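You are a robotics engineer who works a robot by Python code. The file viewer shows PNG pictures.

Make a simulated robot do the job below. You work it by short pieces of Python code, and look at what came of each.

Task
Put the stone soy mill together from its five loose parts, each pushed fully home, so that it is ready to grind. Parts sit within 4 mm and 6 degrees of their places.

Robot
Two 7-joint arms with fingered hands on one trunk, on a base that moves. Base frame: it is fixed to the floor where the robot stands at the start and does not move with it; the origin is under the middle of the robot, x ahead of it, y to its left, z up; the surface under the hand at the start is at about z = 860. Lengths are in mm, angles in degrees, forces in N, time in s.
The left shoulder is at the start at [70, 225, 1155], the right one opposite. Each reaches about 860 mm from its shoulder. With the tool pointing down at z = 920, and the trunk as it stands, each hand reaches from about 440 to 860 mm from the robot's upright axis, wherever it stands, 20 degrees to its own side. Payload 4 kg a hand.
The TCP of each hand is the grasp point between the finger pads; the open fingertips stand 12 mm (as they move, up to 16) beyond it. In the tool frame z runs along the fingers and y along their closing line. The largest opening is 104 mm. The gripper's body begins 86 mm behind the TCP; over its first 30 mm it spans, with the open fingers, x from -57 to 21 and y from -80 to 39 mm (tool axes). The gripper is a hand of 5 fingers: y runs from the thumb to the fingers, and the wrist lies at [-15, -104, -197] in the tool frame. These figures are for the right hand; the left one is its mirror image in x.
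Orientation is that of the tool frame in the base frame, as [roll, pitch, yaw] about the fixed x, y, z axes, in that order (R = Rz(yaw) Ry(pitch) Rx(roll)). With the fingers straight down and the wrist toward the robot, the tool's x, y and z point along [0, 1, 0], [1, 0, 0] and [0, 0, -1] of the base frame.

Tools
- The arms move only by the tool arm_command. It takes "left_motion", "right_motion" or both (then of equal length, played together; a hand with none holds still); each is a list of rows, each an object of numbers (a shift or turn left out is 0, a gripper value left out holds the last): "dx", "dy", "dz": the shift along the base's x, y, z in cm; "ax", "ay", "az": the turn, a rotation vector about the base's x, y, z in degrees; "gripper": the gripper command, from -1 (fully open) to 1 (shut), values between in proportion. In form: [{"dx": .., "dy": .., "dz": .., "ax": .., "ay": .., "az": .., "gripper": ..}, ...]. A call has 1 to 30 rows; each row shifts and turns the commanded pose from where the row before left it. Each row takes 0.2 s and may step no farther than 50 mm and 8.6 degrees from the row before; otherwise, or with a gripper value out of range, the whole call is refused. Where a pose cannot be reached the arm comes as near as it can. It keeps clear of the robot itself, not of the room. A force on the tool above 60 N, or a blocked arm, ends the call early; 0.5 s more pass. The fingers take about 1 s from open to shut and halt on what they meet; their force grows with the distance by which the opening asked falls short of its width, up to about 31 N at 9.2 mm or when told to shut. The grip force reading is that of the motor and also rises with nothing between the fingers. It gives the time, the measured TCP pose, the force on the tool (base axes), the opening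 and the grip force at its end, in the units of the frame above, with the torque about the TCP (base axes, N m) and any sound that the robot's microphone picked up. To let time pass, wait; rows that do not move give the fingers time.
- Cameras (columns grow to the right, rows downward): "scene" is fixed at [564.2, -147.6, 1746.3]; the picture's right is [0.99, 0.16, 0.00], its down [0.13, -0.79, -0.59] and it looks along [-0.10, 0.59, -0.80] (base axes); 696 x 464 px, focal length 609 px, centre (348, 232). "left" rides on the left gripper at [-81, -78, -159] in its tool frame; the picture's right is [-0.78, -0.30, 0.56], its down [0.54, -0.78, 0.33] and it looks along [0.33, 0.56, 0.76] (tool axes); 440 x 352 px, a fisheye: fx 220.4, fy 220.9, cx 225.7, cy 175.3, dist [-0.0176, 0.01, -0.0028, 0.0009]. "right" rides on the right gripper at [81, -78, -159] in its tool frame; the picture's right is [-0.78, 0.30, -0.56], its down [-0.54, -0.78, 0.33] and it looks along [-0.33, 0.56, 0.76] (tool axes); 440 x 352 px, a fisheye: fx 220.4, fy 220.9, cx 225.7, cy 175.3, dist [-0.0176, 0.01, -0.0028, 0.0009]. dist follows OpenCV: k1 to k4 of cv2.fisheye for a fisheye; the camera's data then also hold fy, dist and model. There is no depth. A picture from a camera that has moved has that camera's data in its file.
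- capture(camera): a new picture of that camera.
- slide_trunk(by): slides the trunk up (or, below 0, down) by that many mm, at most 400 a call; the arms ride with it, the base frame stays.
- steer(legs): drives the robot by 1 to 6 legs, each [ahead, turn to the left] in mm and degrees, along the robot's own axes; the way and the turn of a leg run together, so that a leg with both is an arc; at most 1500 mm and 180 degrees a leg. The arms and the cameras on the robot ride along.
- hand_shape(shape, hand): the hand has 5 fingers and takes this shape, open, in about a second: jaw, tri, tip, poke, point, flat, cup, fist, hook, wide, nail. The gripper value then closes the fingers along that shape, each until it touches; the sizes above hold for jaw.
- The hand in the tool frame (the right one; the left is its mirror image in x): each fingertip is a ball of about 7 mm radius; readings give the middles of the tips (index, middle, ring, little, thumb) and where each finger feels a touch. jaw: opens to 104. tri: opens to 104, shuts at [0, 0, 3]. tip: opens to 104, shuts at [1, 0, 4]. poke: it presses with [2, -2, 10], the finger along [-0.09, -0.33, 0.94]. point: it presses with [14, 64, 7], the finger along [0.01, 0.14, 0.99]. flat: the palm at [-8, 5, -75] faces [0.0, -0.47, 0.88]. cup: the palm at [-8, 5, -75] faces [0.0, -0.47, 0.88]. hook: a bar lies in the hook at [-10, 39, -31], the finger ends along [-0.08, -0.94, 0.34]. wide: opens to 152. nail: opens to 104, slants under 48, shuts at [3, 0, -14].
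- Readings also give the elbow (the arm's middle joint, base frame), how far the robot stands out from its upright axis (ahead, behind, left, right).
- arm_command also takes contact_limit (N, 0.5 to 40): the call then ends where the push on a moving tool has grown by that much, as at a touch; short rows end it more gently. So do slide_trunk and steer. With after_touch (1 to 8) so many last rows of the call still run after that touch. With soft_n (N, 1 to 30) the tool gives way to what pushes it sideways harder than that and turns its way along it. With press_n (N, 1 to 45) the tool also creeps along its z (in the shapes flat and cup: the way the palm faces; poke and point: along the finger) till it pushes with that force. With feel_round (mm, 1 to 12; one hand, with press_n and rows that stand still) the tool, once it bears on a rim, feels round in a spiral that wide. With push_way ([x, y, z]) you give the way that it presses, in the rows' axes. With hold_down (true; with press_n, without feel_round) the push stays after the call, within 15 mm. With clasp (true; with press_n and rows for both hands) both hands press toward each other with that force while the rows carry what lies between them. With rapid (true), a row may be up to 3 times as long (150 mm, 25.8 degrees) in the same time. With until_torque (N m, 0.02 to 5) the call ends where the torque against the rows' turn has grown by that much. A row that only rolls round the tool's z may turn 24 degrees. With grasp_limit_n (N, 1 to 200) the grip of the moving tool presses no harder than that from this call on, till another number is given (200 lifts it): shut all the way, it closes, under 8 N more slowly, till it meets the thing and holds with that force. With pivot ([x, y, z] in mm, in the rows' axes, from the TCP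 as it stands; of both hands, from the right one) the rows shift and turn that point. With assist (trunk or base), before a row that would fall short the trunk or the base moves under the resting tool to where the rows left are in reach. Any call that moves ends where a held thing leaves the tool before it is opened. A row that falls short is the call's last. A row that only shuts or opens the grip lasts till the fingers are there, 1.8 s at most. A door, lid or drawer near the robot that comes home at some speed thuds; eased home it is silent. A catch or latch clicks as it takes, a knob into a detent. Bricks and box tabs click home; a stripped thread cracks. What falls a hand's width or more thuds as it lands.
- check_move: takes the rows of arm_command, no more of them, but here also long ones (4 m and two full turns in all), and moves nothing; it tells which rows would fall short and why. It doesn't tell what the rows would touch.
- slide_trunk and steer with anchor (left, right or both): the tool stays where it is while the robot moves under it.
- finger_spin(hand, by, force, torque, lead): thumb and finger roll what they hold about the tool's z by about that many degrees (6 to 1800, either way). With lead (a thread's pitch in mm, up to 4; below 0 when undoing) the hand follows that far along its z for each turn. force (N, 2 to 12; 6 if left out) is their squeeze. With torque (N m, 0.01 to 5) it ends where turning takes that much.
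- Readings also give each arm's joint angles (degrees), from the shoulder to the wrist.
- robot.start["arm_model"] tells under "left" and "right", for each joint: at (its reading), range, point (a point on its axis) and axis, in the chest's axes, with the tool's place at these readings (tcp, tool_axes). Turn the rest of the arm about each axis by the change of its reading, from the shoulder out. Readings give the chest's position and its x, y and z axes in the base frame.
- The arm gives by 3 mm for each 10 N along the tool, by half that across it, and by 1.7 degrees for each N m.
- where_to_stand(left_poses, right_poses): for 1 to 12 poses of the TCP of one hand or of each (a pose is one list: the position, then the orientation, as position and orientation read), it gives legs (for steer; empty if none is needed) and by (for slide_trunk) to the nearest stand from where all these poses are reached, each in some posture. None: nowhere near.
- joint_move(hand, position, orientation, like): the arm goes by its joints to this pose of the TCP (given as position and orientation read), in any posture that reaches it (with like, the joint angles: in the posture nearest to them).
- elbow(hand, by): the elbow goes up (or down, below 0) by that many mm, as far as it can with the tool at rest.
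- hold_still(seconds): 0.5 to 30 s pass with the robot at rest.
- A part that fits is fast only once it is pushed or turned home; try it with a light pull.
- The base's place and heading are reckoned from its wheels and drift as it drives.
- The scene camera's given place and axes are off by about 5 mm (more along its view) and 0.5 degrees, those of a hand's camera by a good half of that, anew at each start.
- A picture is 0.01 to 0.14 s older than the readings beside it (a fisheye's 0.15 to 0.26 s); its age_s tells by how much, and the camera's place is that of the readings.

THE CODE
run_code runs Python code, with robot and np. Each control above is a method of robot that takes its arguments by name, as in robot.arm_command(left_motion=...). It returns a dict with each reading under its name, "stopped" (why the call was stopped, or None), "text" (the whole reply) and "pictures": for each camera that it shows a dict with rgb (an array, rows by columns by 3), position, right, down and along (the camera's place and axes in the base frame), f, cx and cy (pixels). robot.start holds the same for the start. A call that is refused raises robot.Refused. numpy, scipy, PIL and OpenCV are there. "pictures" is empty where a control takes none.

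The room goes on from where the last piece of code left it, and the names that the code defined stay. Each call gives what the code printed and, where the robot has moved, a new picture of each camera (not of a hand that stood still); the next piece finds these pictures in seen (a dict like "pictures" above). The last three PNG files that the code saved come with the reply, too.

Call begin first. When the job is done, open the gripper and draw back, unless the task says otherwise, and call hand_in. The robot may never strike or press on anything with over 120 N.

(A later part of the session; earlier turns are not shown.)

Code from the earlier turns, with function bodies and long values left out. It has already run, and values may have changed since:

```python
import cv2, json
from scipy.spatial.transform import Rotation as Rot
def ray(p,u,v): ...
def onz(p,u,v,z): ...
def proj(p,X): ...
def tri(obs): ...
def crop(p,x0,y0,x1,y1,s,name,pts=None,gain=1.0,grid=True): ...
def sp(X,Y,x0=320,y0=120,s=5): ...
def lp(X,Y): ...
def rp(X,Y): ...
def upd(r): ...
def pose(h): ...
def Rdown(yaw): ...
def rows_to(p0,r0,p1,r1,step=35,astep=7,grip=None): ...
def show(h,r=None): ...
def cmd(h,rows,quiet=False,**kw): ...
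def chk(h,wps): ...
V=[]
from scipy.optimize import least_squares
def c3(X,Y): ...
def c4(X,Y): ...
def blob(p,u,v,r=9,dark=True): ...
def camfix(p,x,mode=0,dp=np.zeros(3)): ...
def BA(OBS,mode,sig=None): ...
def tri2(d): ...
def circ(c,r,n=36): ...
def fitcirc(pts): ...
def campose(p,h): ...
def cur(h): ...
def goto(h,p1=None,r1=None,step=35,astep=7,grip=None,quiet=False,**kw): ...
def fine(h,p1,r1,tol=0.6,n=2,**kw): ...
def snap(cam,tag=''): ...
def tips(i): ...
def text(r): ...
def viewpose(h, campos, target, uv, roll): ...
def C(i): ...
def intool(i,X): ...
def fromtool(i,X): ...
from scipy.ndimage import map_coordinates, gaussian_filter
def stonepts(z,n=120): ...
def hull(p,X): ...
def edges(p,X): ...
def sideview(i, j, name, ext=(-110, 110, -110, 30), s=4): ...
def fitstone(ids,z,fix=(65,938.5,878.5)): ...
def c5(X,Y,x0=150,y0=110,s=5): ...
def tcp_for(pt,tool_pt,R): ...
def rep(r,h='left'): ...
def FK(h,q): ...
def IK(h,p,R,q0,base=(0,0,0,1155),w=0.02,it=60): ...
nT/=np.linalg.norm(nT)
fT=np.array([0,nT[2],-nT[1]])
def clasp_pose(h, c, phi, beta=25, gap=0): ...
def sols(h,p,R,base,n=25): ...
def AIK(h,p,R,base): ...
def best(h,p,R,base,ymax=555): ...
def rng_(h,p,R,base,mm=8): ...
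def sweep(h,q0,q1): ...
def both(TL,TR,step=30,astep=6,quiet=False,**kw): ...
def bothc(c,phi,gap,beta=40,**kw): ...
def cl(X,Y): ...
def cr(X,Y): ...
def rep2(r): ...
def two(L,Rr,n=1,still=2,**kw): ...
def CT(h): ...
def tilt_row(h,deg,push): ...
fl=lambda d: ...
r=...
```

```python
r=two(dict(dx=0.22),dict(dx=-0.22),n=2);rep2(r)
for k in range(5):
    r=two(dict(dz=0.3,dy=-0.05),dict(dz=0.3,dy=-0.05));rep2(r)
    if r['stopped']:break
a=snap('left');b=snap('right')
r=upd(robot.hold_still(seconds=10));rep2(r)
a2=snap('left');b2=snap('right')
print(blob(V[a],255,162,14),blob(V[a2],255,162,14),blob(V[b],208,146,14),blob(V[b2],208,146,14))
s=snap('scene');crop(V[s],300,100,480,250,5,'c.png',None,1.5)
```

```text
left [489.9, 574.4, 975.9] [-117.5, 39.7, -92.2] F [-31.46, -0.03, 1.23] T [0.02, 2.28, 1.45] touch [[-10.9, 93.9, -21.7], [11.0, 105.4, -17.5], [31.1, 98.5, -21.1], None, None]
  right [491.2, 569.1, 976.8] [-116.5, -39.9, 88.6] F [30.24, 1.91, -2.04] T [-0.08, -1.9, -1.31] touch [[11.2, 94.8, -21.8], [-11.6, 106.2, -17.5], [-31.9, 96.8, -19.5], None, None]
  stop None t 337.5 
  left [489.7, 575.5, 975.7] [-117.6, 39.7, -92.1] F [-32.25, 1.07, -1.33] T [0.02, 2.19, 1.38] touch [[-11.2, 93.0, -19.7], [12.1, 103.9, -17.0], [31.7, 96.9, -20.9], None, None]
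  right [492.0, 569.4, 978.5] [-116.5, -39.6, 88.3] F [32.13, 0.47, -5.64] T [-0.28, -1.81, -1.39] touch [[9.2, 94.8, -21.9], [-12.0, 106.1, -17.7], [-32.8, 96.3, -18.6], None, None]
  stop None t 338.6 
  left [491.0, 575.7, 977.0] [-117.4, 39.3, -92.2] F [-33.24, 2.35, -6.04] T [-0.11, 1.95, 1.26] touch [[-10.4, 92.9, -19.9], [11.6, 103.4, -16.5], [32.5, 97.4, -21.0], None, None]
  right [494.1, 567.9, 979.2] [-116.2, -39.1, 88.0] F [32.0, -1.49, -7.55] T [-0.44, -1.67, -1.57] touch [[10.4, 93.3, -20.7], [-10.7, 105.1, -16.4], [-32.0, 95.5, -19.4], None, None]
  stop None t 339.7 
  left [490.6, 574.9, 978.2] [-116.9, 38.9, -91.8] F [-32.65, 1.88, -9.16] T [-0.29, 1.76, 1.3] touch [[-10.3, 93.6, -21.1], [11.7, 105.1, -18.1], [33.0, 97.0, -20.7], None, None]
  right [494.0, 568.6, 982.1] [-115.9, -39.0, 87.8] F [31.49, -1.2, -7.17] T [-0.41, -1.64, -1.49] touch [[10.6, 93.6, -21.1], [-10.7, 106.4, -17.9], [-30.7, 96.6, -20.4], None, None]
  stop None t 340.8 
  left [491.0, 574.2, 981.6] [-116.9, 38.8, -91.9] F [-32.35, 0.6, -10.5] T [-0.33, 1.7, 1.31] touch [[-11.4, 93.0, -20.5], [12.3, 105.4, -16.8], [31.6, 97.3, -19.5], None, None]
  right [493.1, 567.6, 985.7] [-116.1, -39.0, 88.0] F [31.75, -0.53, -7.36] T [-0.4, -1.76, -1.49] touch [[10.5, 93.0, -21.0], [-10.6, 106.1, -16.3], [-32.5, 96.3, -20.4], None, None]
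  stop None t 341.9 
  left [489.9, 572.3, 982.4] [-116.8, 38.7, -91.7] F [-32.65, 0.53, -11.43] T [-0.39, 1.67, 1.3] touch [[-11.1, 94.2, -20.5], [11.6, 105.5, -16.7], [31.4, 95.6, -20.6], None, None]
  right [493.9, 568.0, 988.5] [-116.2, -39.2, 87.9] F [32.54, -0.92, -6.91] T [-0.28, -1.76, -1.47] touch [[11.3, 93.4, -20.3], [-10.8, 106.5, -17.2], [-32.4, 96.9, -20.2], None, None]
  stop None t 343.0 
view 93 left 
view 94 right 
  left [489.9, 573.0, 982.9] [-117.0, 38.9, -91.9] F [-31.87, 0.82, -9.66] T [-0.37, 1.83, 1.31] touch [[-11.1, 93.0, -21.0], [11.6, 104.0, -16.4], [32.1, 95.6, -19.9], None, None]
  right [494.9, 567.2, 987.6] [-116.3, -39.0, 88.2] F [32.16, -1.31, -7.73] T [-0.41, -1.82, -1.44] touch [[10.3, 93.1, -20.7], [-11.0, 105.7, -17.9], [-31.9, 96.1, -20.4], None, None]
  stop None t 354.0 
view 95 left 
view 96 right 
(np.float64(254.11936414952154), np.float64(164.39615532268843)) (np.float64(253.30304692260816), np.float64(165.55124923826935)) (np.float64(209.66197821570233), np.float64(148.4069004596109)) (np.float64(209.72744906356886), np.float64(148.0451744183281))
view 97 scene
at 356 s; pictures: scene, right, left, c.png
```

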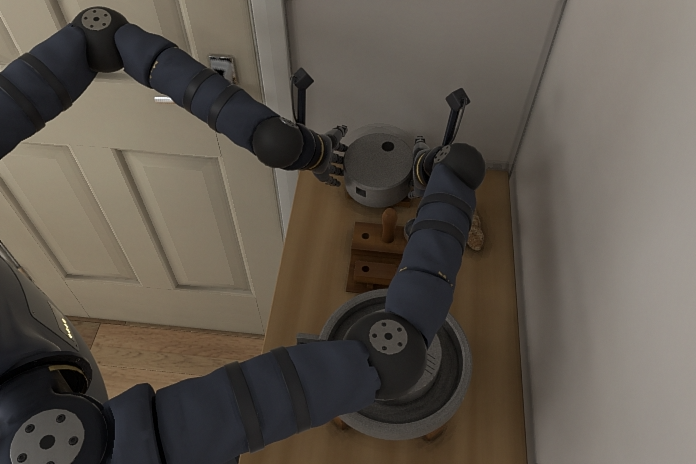

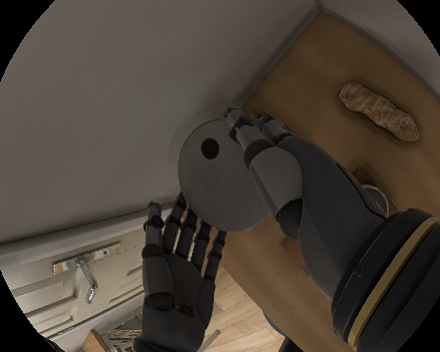

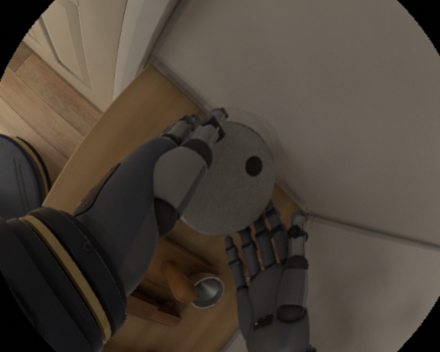

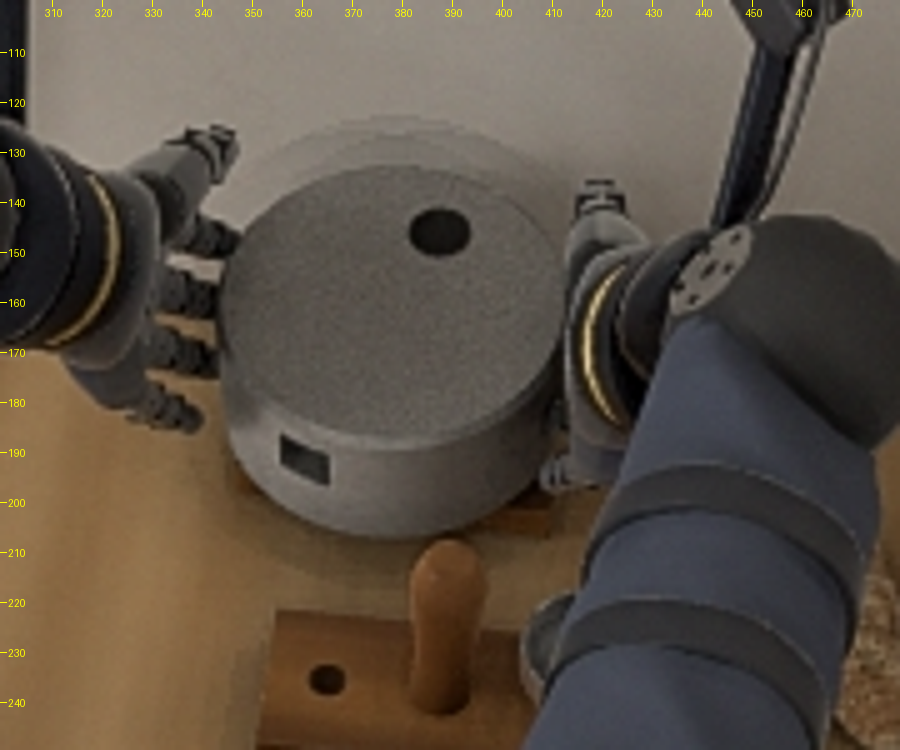

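```python
def ring(z,r,h,n=90):
    # z = x,y,z(top centre),rx,ry (deg)
    R=Rot.from_rotvec([z[3],z[4],0],degrees=True);return R.apply(circ([0,0,h],r,n))+z[:3]
def stone3(z,n=120): return np.vstack([ring(z,62,0,n),ring(z,65,-3,n),ring(z,65,-59,n)])
def handmask(cam):
    m=np.zeros((352,440),np.uint8)
    poly=np.array([(228,104),(231,118),(229,136),(219,146),(217,165),(204,190),(184,222),(165,240),(130,352),(0,352),(0,104)])
    if cam=='right': poly=np.stack([449-poly[:,0],poly[:,1]],1)
    cv2.fillPoly(m,[poly.astype(np.int32)],1);return m
def gedges(p,X,mask=None,rng=3,thr=2.0):
    im=gaussian_filter(p['rgb'].astype(float),(0.6,0.6,0));hv,_=hull(p,X);out=[]
    for a,b in zip(hv,np.roll(hv,-1,0)):
        L=np.linalg.norm(b-a);t=(b-a)/L;n=np.array([t[1],-t[0]])
        for s in np.arange(0.5,max(L,0.6),2.5):
            c=a+t*s
            if not(5<c[0]<im.shape[1]-5 and 5<c[1]<im.shape[0]-5) or (mask is not None and mask[int(c[1]),int(c[0])]):continue
            d=np.arange(-rng,rng+.01,0.25);q=c+d[:,None]*n
            pr=np.stack([map_coordinates(im[...,k],[q[:,1],q[:,0]],order=1) for k in range(3)],1)
            g=np.linalg.norm(pr[4:]-pr[:-4],axis=1);k=np.argmax(g)
            if g[k]>thr and 0<k<len(g)-1: out.append(q[k+2])
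    return np.array(out)
def fit3(ids,z,feed=None,rngs=(6,3,2)):
    z=np.array(list(z)+[0]*(6-len(z)),float)
    for rg in rngs:
        E={i:gedges(C(i),stone3(z),handmask(V[i]['cam']) if V[i]['cam']!='scene' else None,rg) for i in ids}
        def f(z):
            res=[]
            for i in ids:
                _,eq=hull(C(i),stone3(z));res.append((E[i]@eq[:,:2].T+eq[:,2]).max(1))
            X=Rot.from_rotvec([z[3],z[4],0],degrees=True).apply([34.3*np.cos(np.radians(z[5])),34.3*np.sin(np.radians(z[5])),0])+z[:3]
            for i,uv in (feed or {}).items(): res.append((proj(C(i),X)[0]-uv)*2)
            return np.concatenate(res)
        s=least_squares(f,z,loss='cauchy',f_scale=0.5,diff_step=None,x_scale=1);z=s.x
    print('stone',z,'med',round(np.median(abs(s.fun)),2),[len(E[i]) for i in ids]);return z
z0=fit3([90,91],[501,612,937,0,0,70],{90:blob(V[90],265,171,14),91:blob(V[91],198,154,14)})
z1=fit3([93,94],[491,609,942,3,-2,70],{93:blob(V[93],254,164,14),94:blob(V[94],210,148,14)})
z2=fit3([95,96],[491,609,942,3,-2,70],{95:blob(V[95],254,165,14),96:blob(V[96],210,148,14)})
crop(C(95),160,100,320,260,6,'a.png',stone3(z2,40),1.4);crop(C(96),150,100,310,260,6,'b.png',stone3(z2,40),1.4)
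print(tips(95),tips(96))
```

```text
stone [495.2 612.  936.5  -1.6  -5.2  59. ] med 0.42 [70, 89]
stone [488.4 605.6 941.7   3.2  -3.6  64.9] med 0.24 [62, 67]
stone [489.2 605.1 941.5   4.5  -3.2  64.3] med 0.26 [63, 71]
[[427.6 630.8 932.5]
 [425.9 620.  908.9]
 [426.2 596.8 903.5]
 [424.4 563.7 908.3]
 [425.3 624.7 987.1]] [[560.7 623.1 936.5]
 [562.2 612.6 914.3]
 [560.9 589.3 907.5]
 [560.2 557.  913.4]
 [563.1 616.6 991. ]]
at 356 s; pictures: a.png, b.png
```

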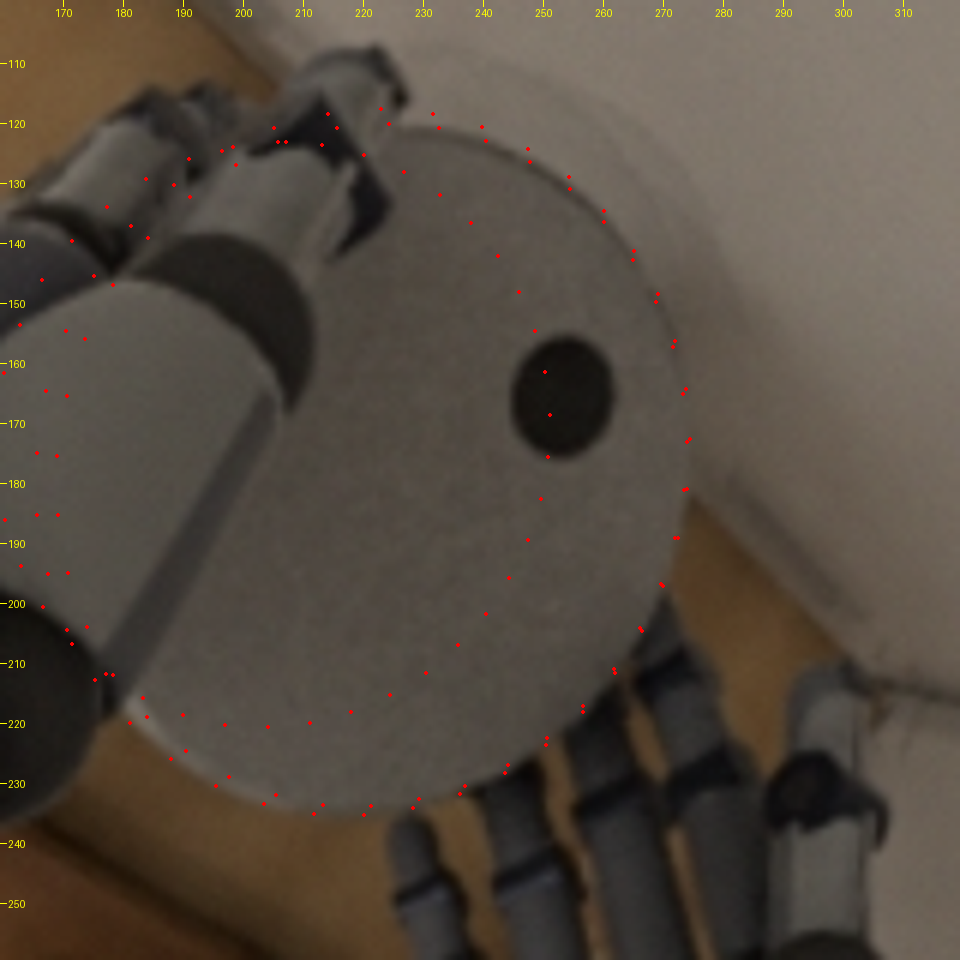

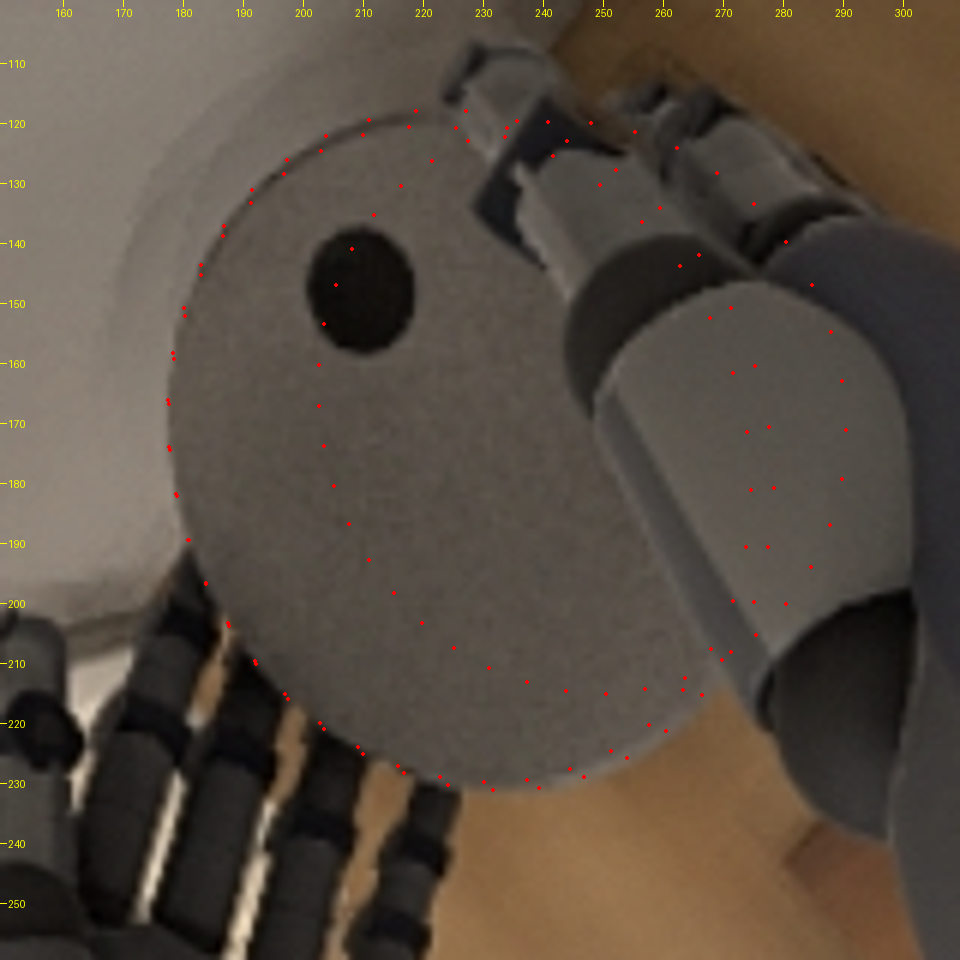

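```python
for k in range(6):
    r=two(dict(dz=-0.25),dict(dz=-0.28));
    fz=r['left_mean force'][2]+r['right_mean force'][2];print(r['left_mean force'],r['right_mean force'])
    if r['stopped'] or fz>-1:break
r=two(dict(dx=-0.3),dict(dx=0.3),n=6);rep2(r)
r=two(dict(dx=-0.3),dict(dx=0.3),n=5);rep2(r)
a=snap('left');b=snap('right')
def darkblob(i,X,r=14,win=14):
    uv=proj(C(i),X)[0];g=gaussian_filter(V[i]['rgb'].astype(float).mean(2),4)
    u0,v0=int(uv[0]),int(uv[1]);w=g[v0-win:v0+win+1,u0-win:u0+win+1];aa,bb=np.unravel_index(np.argmin(w),w.shape)
    uv=blob(V[i],u0-win+bb,v0-win+aa,r);return blob(V[i],*uv,r)
fd={k:darkblob(k,[504,640,937],15,8) for k in(a,b)};print(tri2(fd))
z=fit3([a,b],[492,608,937,0,0,66],fd,rngs=(4,3,2))
crop(C(a),160,100,320,260,6,'a.png',stone3(z,40),1.4);crop(C(b),140,100,300,260,6,'b.png',stone3(z,40),1.4)
print(tips(a),tips(b))
```

```text
[-31.95, 1.27, -7.89] [31.95, -1.19, -7.91]
[-31.01, 1.59, -5.5] [31.68, -0.89, -7.25]
[-31.68, 1.76, -4.09] [32.44, 0.02, -5.92]
[-29.99, 1.3, -1.87] [32.87, 0.13, -4.66]
[-30.51, 1.37, 0.05] [32.68, 0.35, -2.69]
[-31.34, 1.32, 1.45] [33.07, -0.13, -0.25]
  left [481.9, 571.4, 977.6] [-114.5, 40.2, -92.3] F [-15.98, 3.56, -0.98] T [0.15, 1.03, 0.42] touch [None, [11.9, 101.4, -12.3], [32.2, 93.7, -16.1], None, None]
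  right [502.4, 567.2, 977.6] [-115.1, -39.9, 88.9] F [19.1, -1.96, 1.57] T [-0.08, -1.42, -0.99] touch [[8.2, 90.9, -17.1], [-9.6, 101.5, -13.2], None, None, None]
  stop None t 364.1 
  left [472.3, 568.3, 980.6] [-111.9, 40.1, -91.8] F [-3.52, 2.26, -0.66] T [0.1, 0.16, 0.03] touch [None, [11.3, 98.5, -9.1], None, None, None]
  right [506.5, 566.6, 978.1] [-112.9, -40.0, 89.0] F [7.65, -0.93, 1.53] T [0.0, -0.62, -0.39] touch [None, [-9.6, 100.7, -10.8], None, None, None]
  stop None t 366.0 
view 98 left 
view 99 right 
(array([504.3, 638.2, 939.4]), [0.7, 0.7])
stone [491.8 607.2 938.6  -0.6   0.4  69.9] med 0.22 [67, 77]
[[418.  628.2 926.5]
 [423.9 617.  904.7]
 [417.  595.7 898.2]
 [413.6 562.2 902. ]
 [411.9 621.9 981.7]] [[565.6 627.8 927.7]
 [561.8 617.  904. ]
 [564.5 593.7 896.7]
 [567.3 561.3 901.5]
 [570.9 619.6 980.1]]
at 367 s; pictures: scene, right, left, a.png, b.png
```

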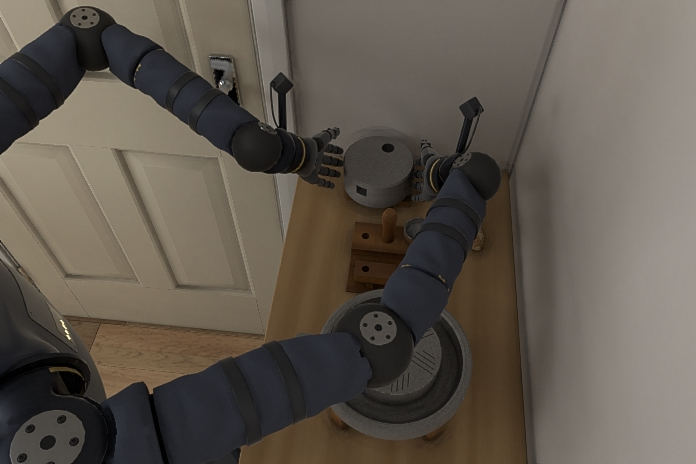

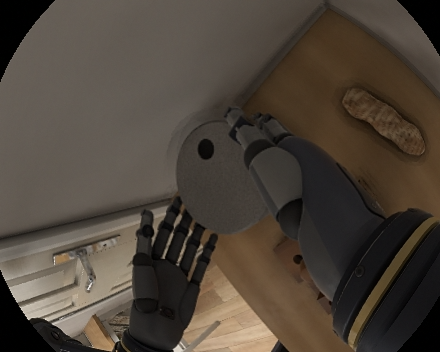

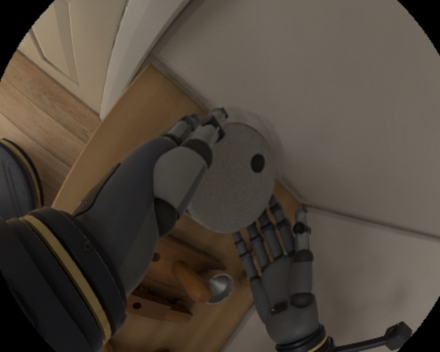

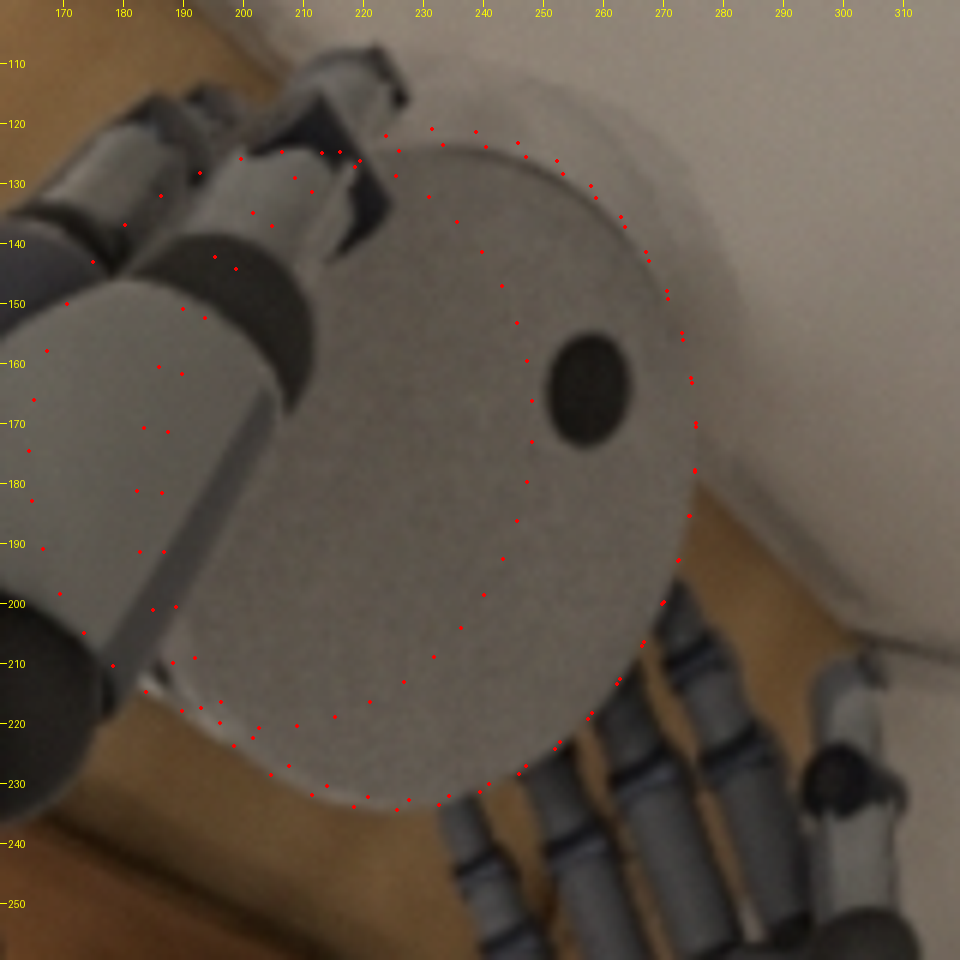

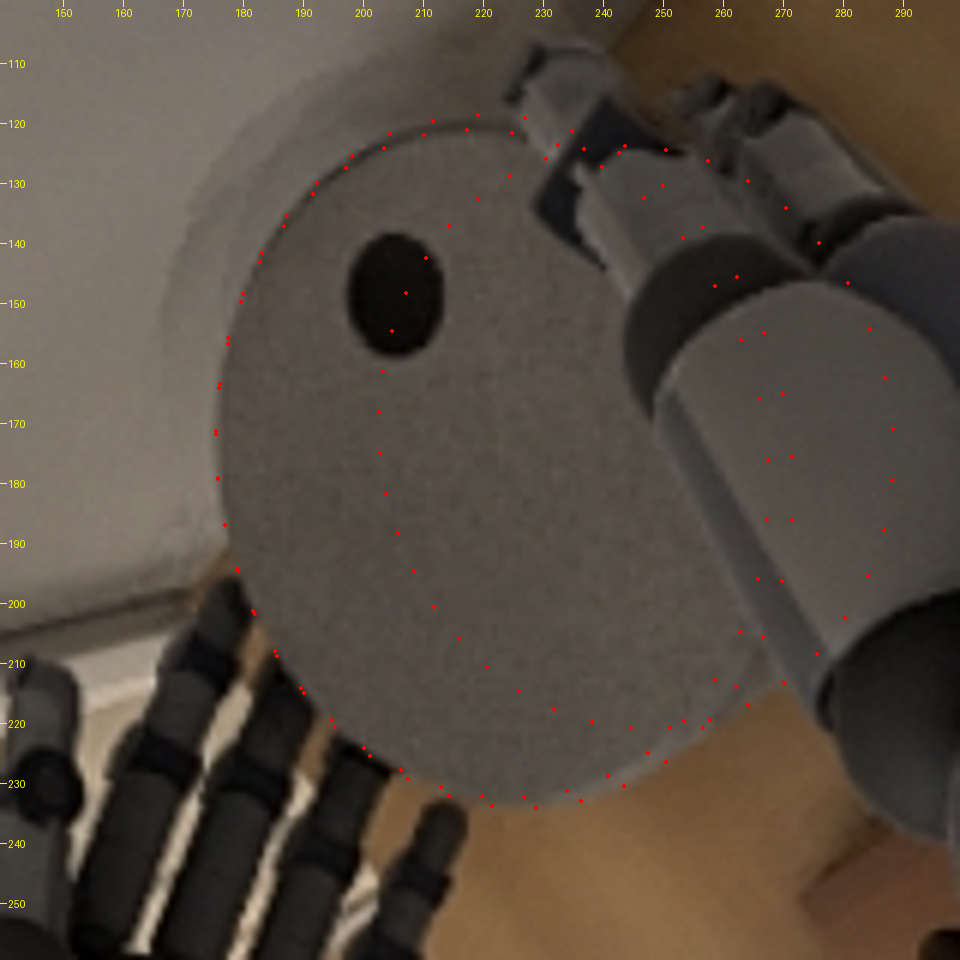

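```python
r=two(dict(dx=-0.3),dict(dx=0.4),n=4);rep2(r)
a=snap('left');b=snap('right');print(tips(a),tips(b))
fd={k:darkblob(k,[504,638,938],15,8) for k in(a,b)}
z=fit3([a,b],[492,607,938,0,0,70],fd,rngs=(3,2))
```

```text
left [461.6, 565.5, 980.7] [-111.1, 39.8, -91.4] F [-0.26, 0.13, -0.01] T [-0.03, -0.01, 0.0] touch None
  right [516.0, 567.1, 976.8] [-111.3, -39.7, 89.2] F [0.16, -0.28, 0.0] T [0.0, -0.03, 0.0] touch None
  stop None t 368.7 
view 100 left 
view 101 right 
[[405.6 628.3 925.8]
 [407.8 618.5 903.2]
 [404.7 595.7 897.5]
 [401.3 562.2 901.3]
 [399.2 622.  981. ]] [[575.6 628.6 925.4]
 [573.6 617.6 901.6]
 [574.4 594.4 894.6]
 [577.6 562.1 899.4]
 [581.8 620.6 977.8]]
stone [492.  607.1 937.6   0.9   0.7  69.9] med 0.27 [81, 83]
at 370 s; pictures: scene, right, left
```

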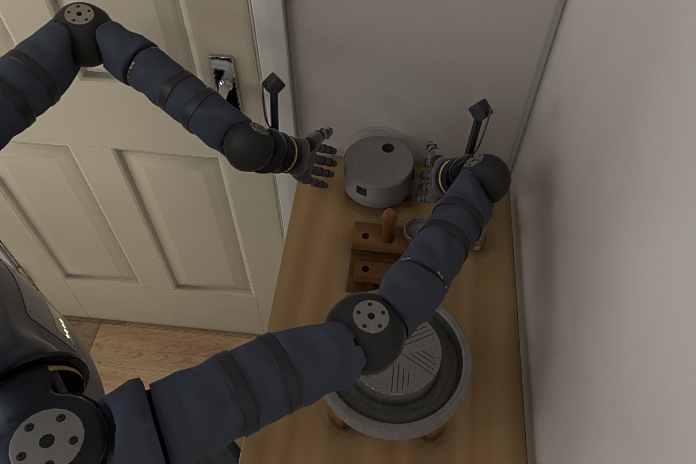

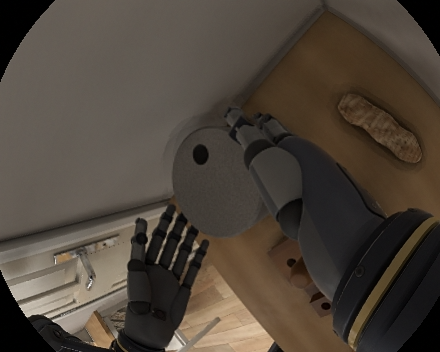

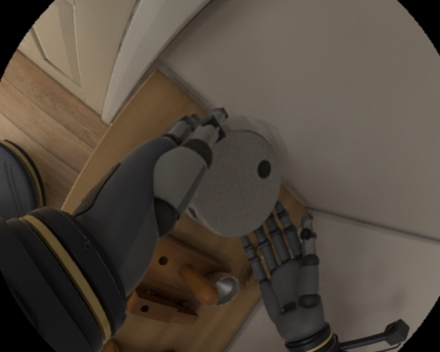

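```python
r=two(dict(dz=0.475,dy=-0.045,dx=0.2),dict(dz=0.5125,dy=-0.02,dx=-0.13),n=4);rep2(r)
a=snap('left');b=snap('right');print(tips(a)[1:3],tips(b)[1:3])
def cop(r):
    out=[]
    for h in('left','right'):
        p,R=cur(h);F=np.array(r[h+'_mean force']);T=np.array(r[h+'_ft_torque'])*1000
        c=p+R.apply(CT(h));n=R.apply(nT);r0=np.cross(F,T)/F.dot(F);t=((c-p-r0)@n)/(F@n);out.append(p+r0+t*F)
    return np.array(out)
for k in range(7):
    r=two(dict(dx=0.3),dict(dx=-0.3),n=2)
    sq=(r['right_mean force'][0]-r['left_mean force'][0])/2
    print(r['left_mean force'],r['right_mean force'],r.get('left_touch'),r.get('right_touch'))
    if sq>8: print('   cop',cop(r).tolist().__class__ and np.round(cop(r),1).tolist())
    if r['stopped'] or sq>29:break
a=snap('left');b=snap('right');print(tips(a)[:3],tips(b)[:3])
fd={k:darkblob(k,[504,638,938],15,8) for k in(a,b)}
z=fit3([a,b],[492,607,938,0,0,70],fd,rngs=(4,3,2))
```

```text
left [469.4, 565.5, 1000.1] [-111.1, 39.8, -91.4] F [-0.13, -0.06, -0.08] T [0.0, 0.01, 0.03] touch None
  right [512.0, 564.6, 998.8] [-111.3, -39.7, 89.2] F [-0.31, 0.04, 0.09] T [0.03, 0.0, -0.01] touch None
  stop None t 371.1 
view 102 left 
view 103 right 
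[[416.1 618.4 921.9]
 [413.  595.7 916.2]] [[569.4 615.1 923. ]
 [570.1 592.  916.1]]
[-0.1, 0.11, -0.17] [0.06, -0.38, -0.19] None [None, [-11.6, 103.9, -13.4], None, None, None]
[-2.14, -0.05, -0.27] [3.12, -0.64, 0.76] [None, [10.9, 105.7, -16.0], None, None, None] [None, [-11.3, 106.4, -16.7], [-32.0, 97.4, -19.4], None, None]
[-6.38, -0.6, 0.87] [7.24, 1.08, -0.35] [None, [11.4, 105.7, -18.4], [31.0, 96.5, -19.3], None, None] [None, [-11.1, 105.5, -17.9], [-30.7, 97.4, -20.4], None, None]
[-12.69, -0.83, 1.11] [12.43, 0.93, -0.53] [None, [11.1, 106.0, -19.0], [31.4, 98.0, -20.8], None, None] [None, [-11.2, 106.6, -19.2], [-32.4, 97.1, -21.2], None, None]
   cop [[438.2, 617.6, 912.0], [550.9, 611.5, 916.7]]
[-18.33, -0.55, 0.43] [18.65, 0.87, -2.52] [None, [11.2, 106.3, -20.7], [31.5, 98.0, -22.2], None, None] [None, [-11.3, 105.0, -18.4], [-32.1, 97.6, -21.0], None, None]
   cop [[438.0, 613.8, 917.6], [550.2, 608.8, 918.8]]
[-26.17, -0.96, -0.26] [23.86, 1.35, -3.47] [None, [10.8, 106.2, -18.5], [31.8, 97.8, -21.1], None, None] [None, [-10.4, 107.5, -19.0], [-32.6, 96.6, -21.4], None, None]
   cop [[438.7, 611.6, 918.7], [550.1, 609.4, 918.4]]
[-32.99, 0.38, -1.22] [30.71, 0.92, -4.45] [None, [10.2, 106.7, -19.7], [32.0, 98.4, -23.7], None, None] [None, [-11.3, 106.3, -20.6], [-31.9, 98.3, -21.8], None, None]
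   cop [[439.2, 610.3, 920.9], [550.2, 606.1, 923.2]]
view 104 left 
view 105 right 
[[431.1 628.8 944.5]
 [426.1 620.2 922.1]
 [428.4 595.9 916. ]] [[559.6 623.5 947.2]
 [563.1 613.  922.8]
 [560.8 589.7 916.4]]
stone [489.1 608.9 937.   -2.6  -4.5  58.5] med 0.28 [58, 71]
at 382 s; pictures: scene, right, left
```

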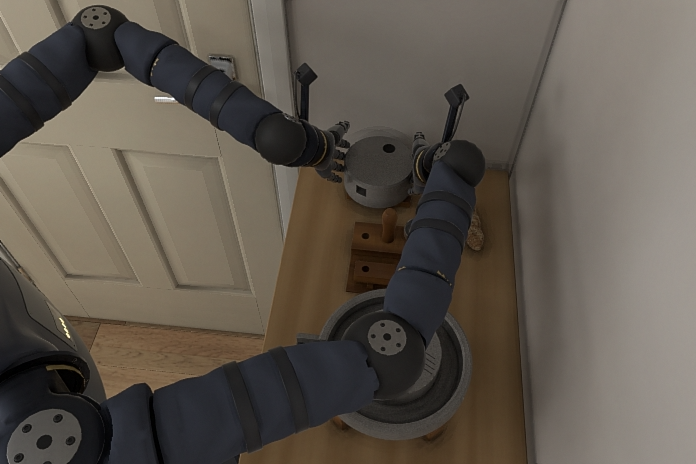

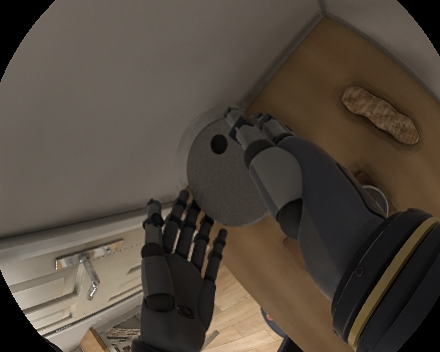

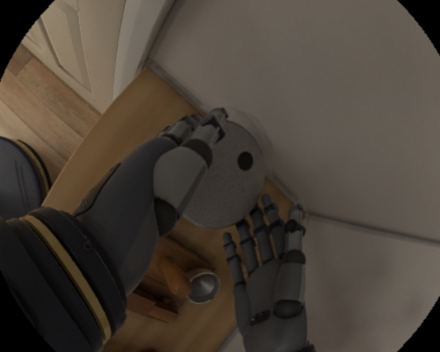

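```python
fd0=dict(fd);print(tri2(fd))
for k in range(5):
    r=two(dict(dz=0.42,dy=-0.08),dict(dz=0.33,dy=-0.08))
    print(r['left_mean force'],r['right_mean force'],r['stopped'])
    if r['stopped']:break
rep2(r)
a=snap('left');b=snap('right')
fd={a:blob(V[a],*blob(V[a],*fd0[104],14),14),b:blob(V[b],*blob(V[b],*fd0[105],14),14)};print(fd0,fd,tri2(fd))
r=upd(robot.hold_still(seconds=8));rep2(r)
a2=snap('left');b2=snap('right')
fd2={a2:blob(V[a2],*fd[a],14),b2:blob(V[b2],*fd[b],14)};print(fd2,tri2(fd2))
F=tri2(fd2)[0]
z=fit3([a2,b2],[F[0]-12,F[1]-32,F[2],0,0,70],fd2,rngs=(2.5,2))
print(tips(a2)[1:3],tips(b2)[1:3])
crop(C(a2),160,100,320,260,6,'a.png',stone3(z,40),1.4);crop(C(b2),140,100,300,260,6,'b.png',stone3(z,40),1.4)
s=snap('scene');crop(V[s],300,100,480,250,5,'c.png',None,1.5)
```

```text
(array([506.7, 639.3, 936.6]), [1.0, 1.0])
[-34.17, 1.77, -5.66] [31.87, -0.41, -6.67] None
[-33.08, 1.81, -9.36] [33.18, -1.71, -9.03] None
[-33.81, 2.4, -8.67] [33.51, -2.51, -10.13] None
[-34.51, 2.63, -8.95] [34.69, -2.82, -10.48] None
[-34.43, 2.78, -8.92] [34.42, -2.69, -10.14] None
  left [495.8, 569.0, 1007.3] [-117.7, 39.0, -92.8] F [-34.43, 2.78, -8.92] T [-0.18, 2.05, 1.09] touch [None, [11.3, 103.8, -16.5], [31.0, 97.1, -20.6], None, None]
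  right [496.6, 562.2, 1005.9] [-116.7, -38.5, 88.6] F [34.42, -2.69, -10.14] T [-0.58, -1.98, -1.34] touch [None, [-9.7, 106.8, -18.3], [-31.4, 97.1, -21.1], None, None]
  stop None t 386.7 
view 106 left 
view 107 right 
{104: (np.float64(244.68537332688277), np.float64(160.23347488756295)), 105: (np.float64(218.85482787818623), np.float64(143.6860054308155))} {106: (np.float64(244.05332483535162), np.float64(164.78779831456697)), 107: (np.float64(217.90074177560456), np.float64(142.36786082559956))} (array([511.8, 634.5, 950.6]), [0.3, 0.3])
  left [495.8, 569.1, 1007.4] [-117.7, 39.0, -92.8] F [-34.52, 2.78, -8.85] T [-0.15, 2.07, 1.08] touch [None, [10.8, 104.3, -16.3], [32.1, 97.6, -21.4], None, None]
  right [496.6, 562.1, 1005.9] [-116.8, -38.6, 88.5] F [34.6, -2.72, -10.4] T [-0.58, -1.97, -1.36] touch [None, [-10.9, 107.2, -19.0], [-31.7, 96.7, -21.6], None, None]
  stop None t 395.7 
view 108 left 
view 109 right 
{108: (np.float64(243.89349212620647), np.float64(165.1201106282102)), 109: (np.float64(217.90118681706545), np.float64(142.18962601291233))} (array([512. , 634.4, 950.5]), [0.3, 0.3])
stone [497.2 603.2 950.4  -0.4   1.6  65. ] med 0.2 [49, 61]
[[431.6 618.  936.8]
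 [431.2 594.7 930.5]] [[566.9 608.  933.4]
 [561.5 583.  928.2]]
view 110 scene
at 397 s; pictures: scene, right, left, a.png, b.png, c.png
```

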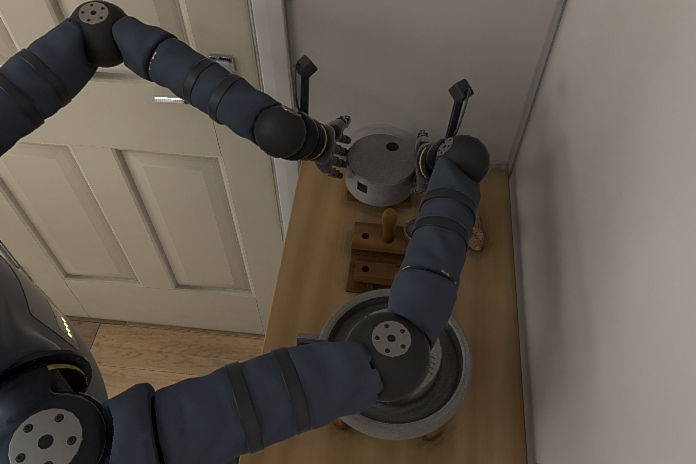

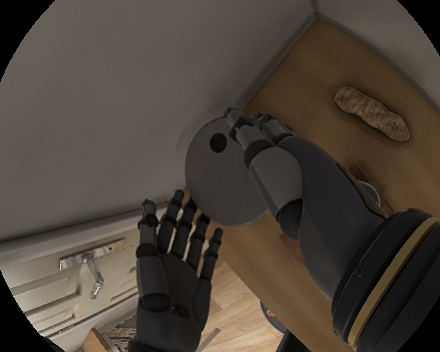

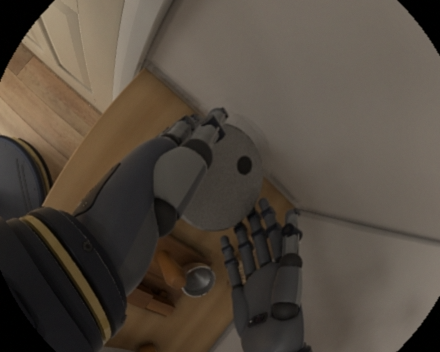

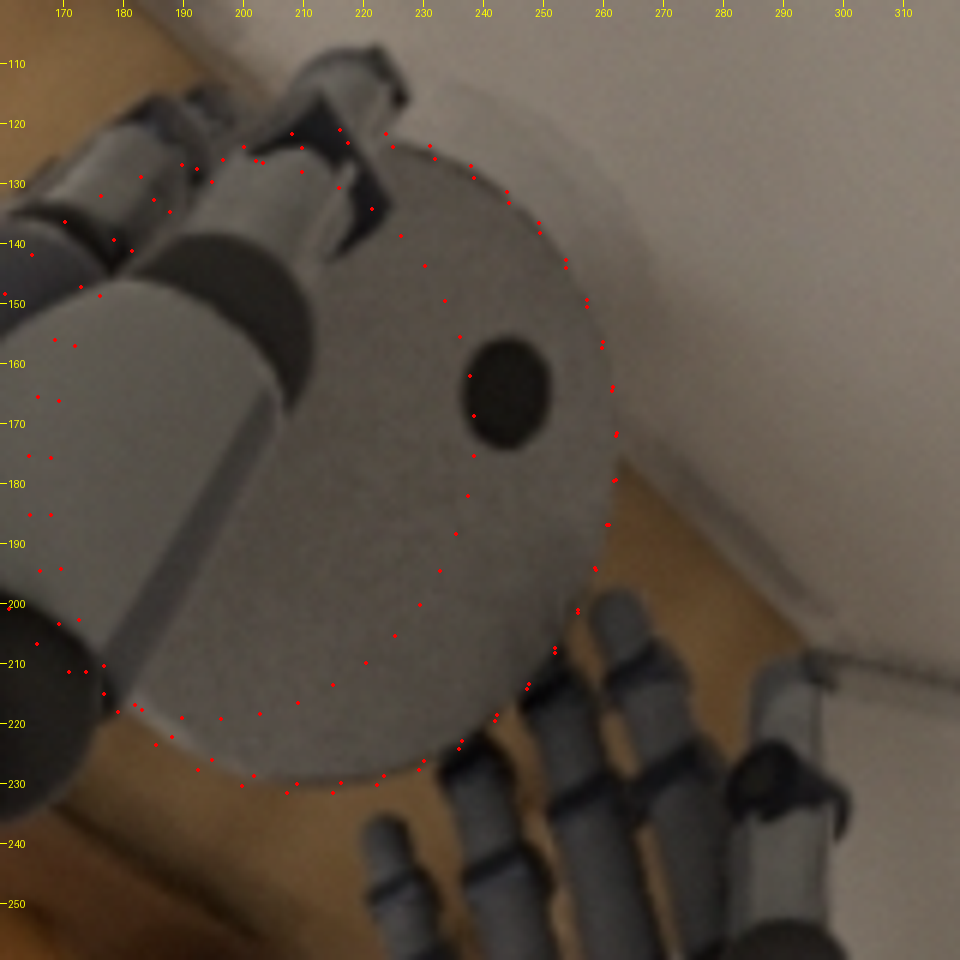

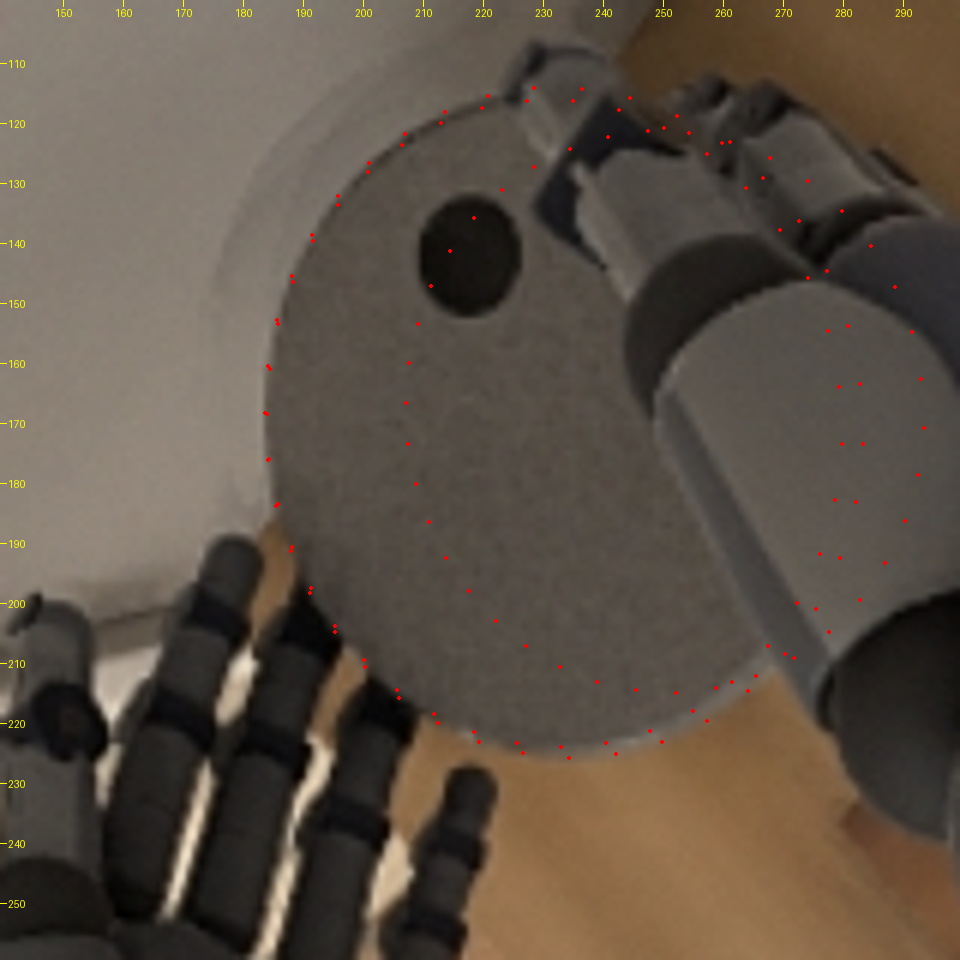

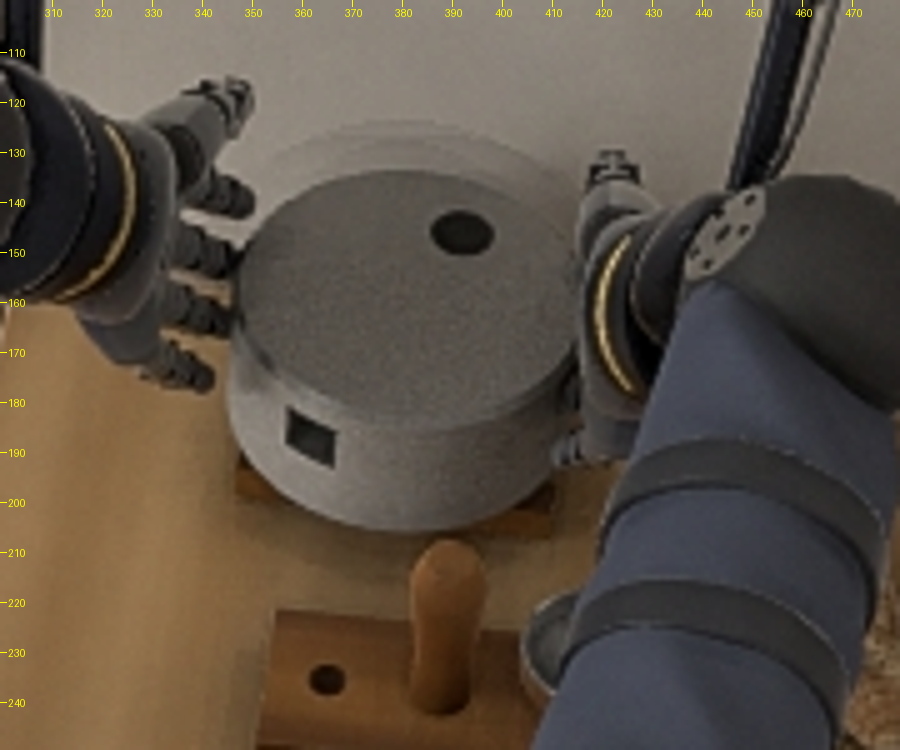

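```python
def forces(r): print(r['left_contact_force'],r['right_contact_force'],r['left_position'],r['right_position'],r['robot x, y, heading'],r['chest position'],r['stopped'])
r=upd(robot.steer(legs=[[0,-1]]));forces(r)
if not r['stopped'] and r['right_contact_force'][0]>25:
    r=upd(robot.slide_trunk(by=6));forces(r)
r=upd(robot.hold_still(seconds=0.5));rep2(r)
print(r['left_joint angles'],r['right_joint angles'],r['left_elbow'],r['right_elbow'])
```

```text
[-35.6, 4.9, -8.7] [35.2, -3.0, -10.7] [504.6, 561.5, 1008.6] [505.8, 552.5, 1007.2] [46.7, 57.2, 48.6] [49.7, 59.8, 1159.1] None
[0.5, -0.8, 2.4] [-1.4, 0.4, 4.4] [503.8, 559.3, 1017.4] [502.2, 553.0, 1015.8] [46.8, 57.3, 48.7] [48.8, 58.3, 1166.6] None
  left [503.8, 557.5, 1021.0] [-117.3, 39.5, -93.7] F [2.0, -0.56, 4.32] T [0.16, 0.11, -0.04] touch [None, None, [34.2, 100.4, -16.9], None, None]
  right [500.8, 551.1, 1019.5] [-117.0, -39.0, 88.0] F [-2.9, -0.71, 6.88] T [0.2, -0.17, 0.06] touch [None, None, [-31.3, 100.9, -18.1], None, None]
  stop None t 399.6 
[98.0, 15.7, -103.1, 90.1, -129.0, 70.5, 23.9] [86.7, 23.7, -86.3, 55.4, -57.8, 60.1, -116.8] [82.9, 545.2, 1205.5] [556.3, 118.6, 1148.5]
at 400 s; pictures: scene, right, left
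```

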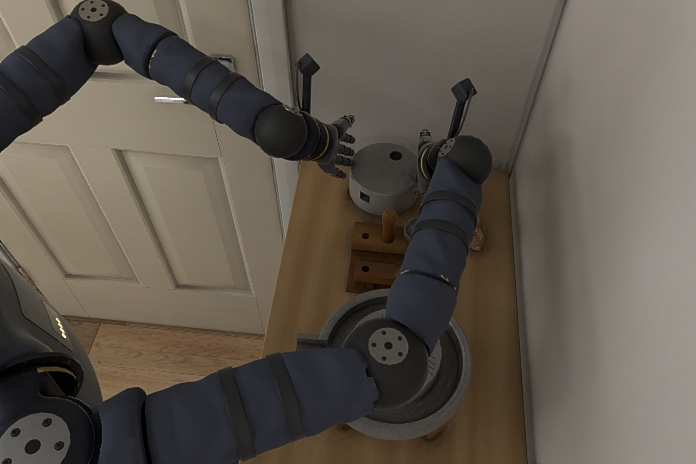

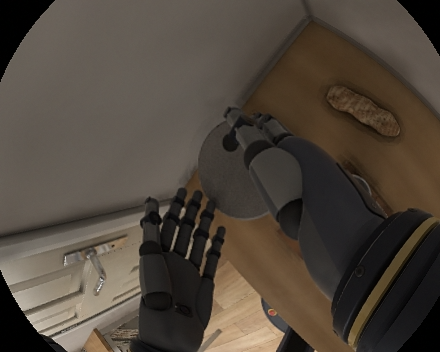

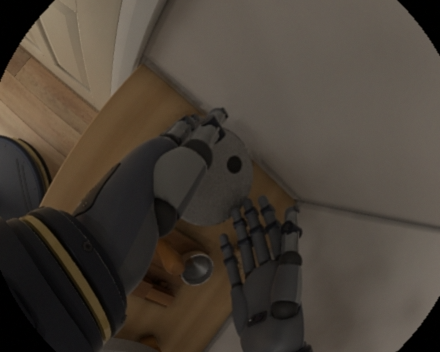

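```python
r=two(dict(dx=-0.4,dz=0.1),dict(dx=0.4,dz=0.1),n=5);rep2(r)
a=snap('left');b=snap('right')
fd={k:darkblob(k,[520,622,938],14,10) for k in(a,b)};F=tri2(fd);print(F);F=F[0]
z=fit3([a,b],[F[0]-15,F[1]-31,937.5,0,0,64],fd,rngs=(3,2))
crop(C(a),140,100,300,260,6,'a.png',stone3(z,40),1.4);crop(C(b),140,100,300,260,6,'b.png',stone3(z,40),1.4)
s=snap('scene');crop(V[s],300,100,480,250,5,'c.png',None,1.5)
```

```text
left [483.0, 558.9, 1021.1] [-117.7, 39.1, -93.7] F [0.2, 0.03, -0.21] T [0.01, -0.01, 0.01] touch None
  right [524.8, 551.1, 1019.0] [-116.8, -38.5, 87.6] F [-0.01, 0.06, 0.08] T [0.0, -0.03, 0.01] touch None
  stop None t 401.4 
view 111 left 
view 112 right 
(array([520.7, 622.3, 938.1]), [1.2, 1.2])
stone [503.6 593.4 937.1  -2.3  -2.   59.7] med 0.39 [70, 70]
view 113 scene
at 403 s; pictures: scene, right, left, a.png, b.png, c.png
```

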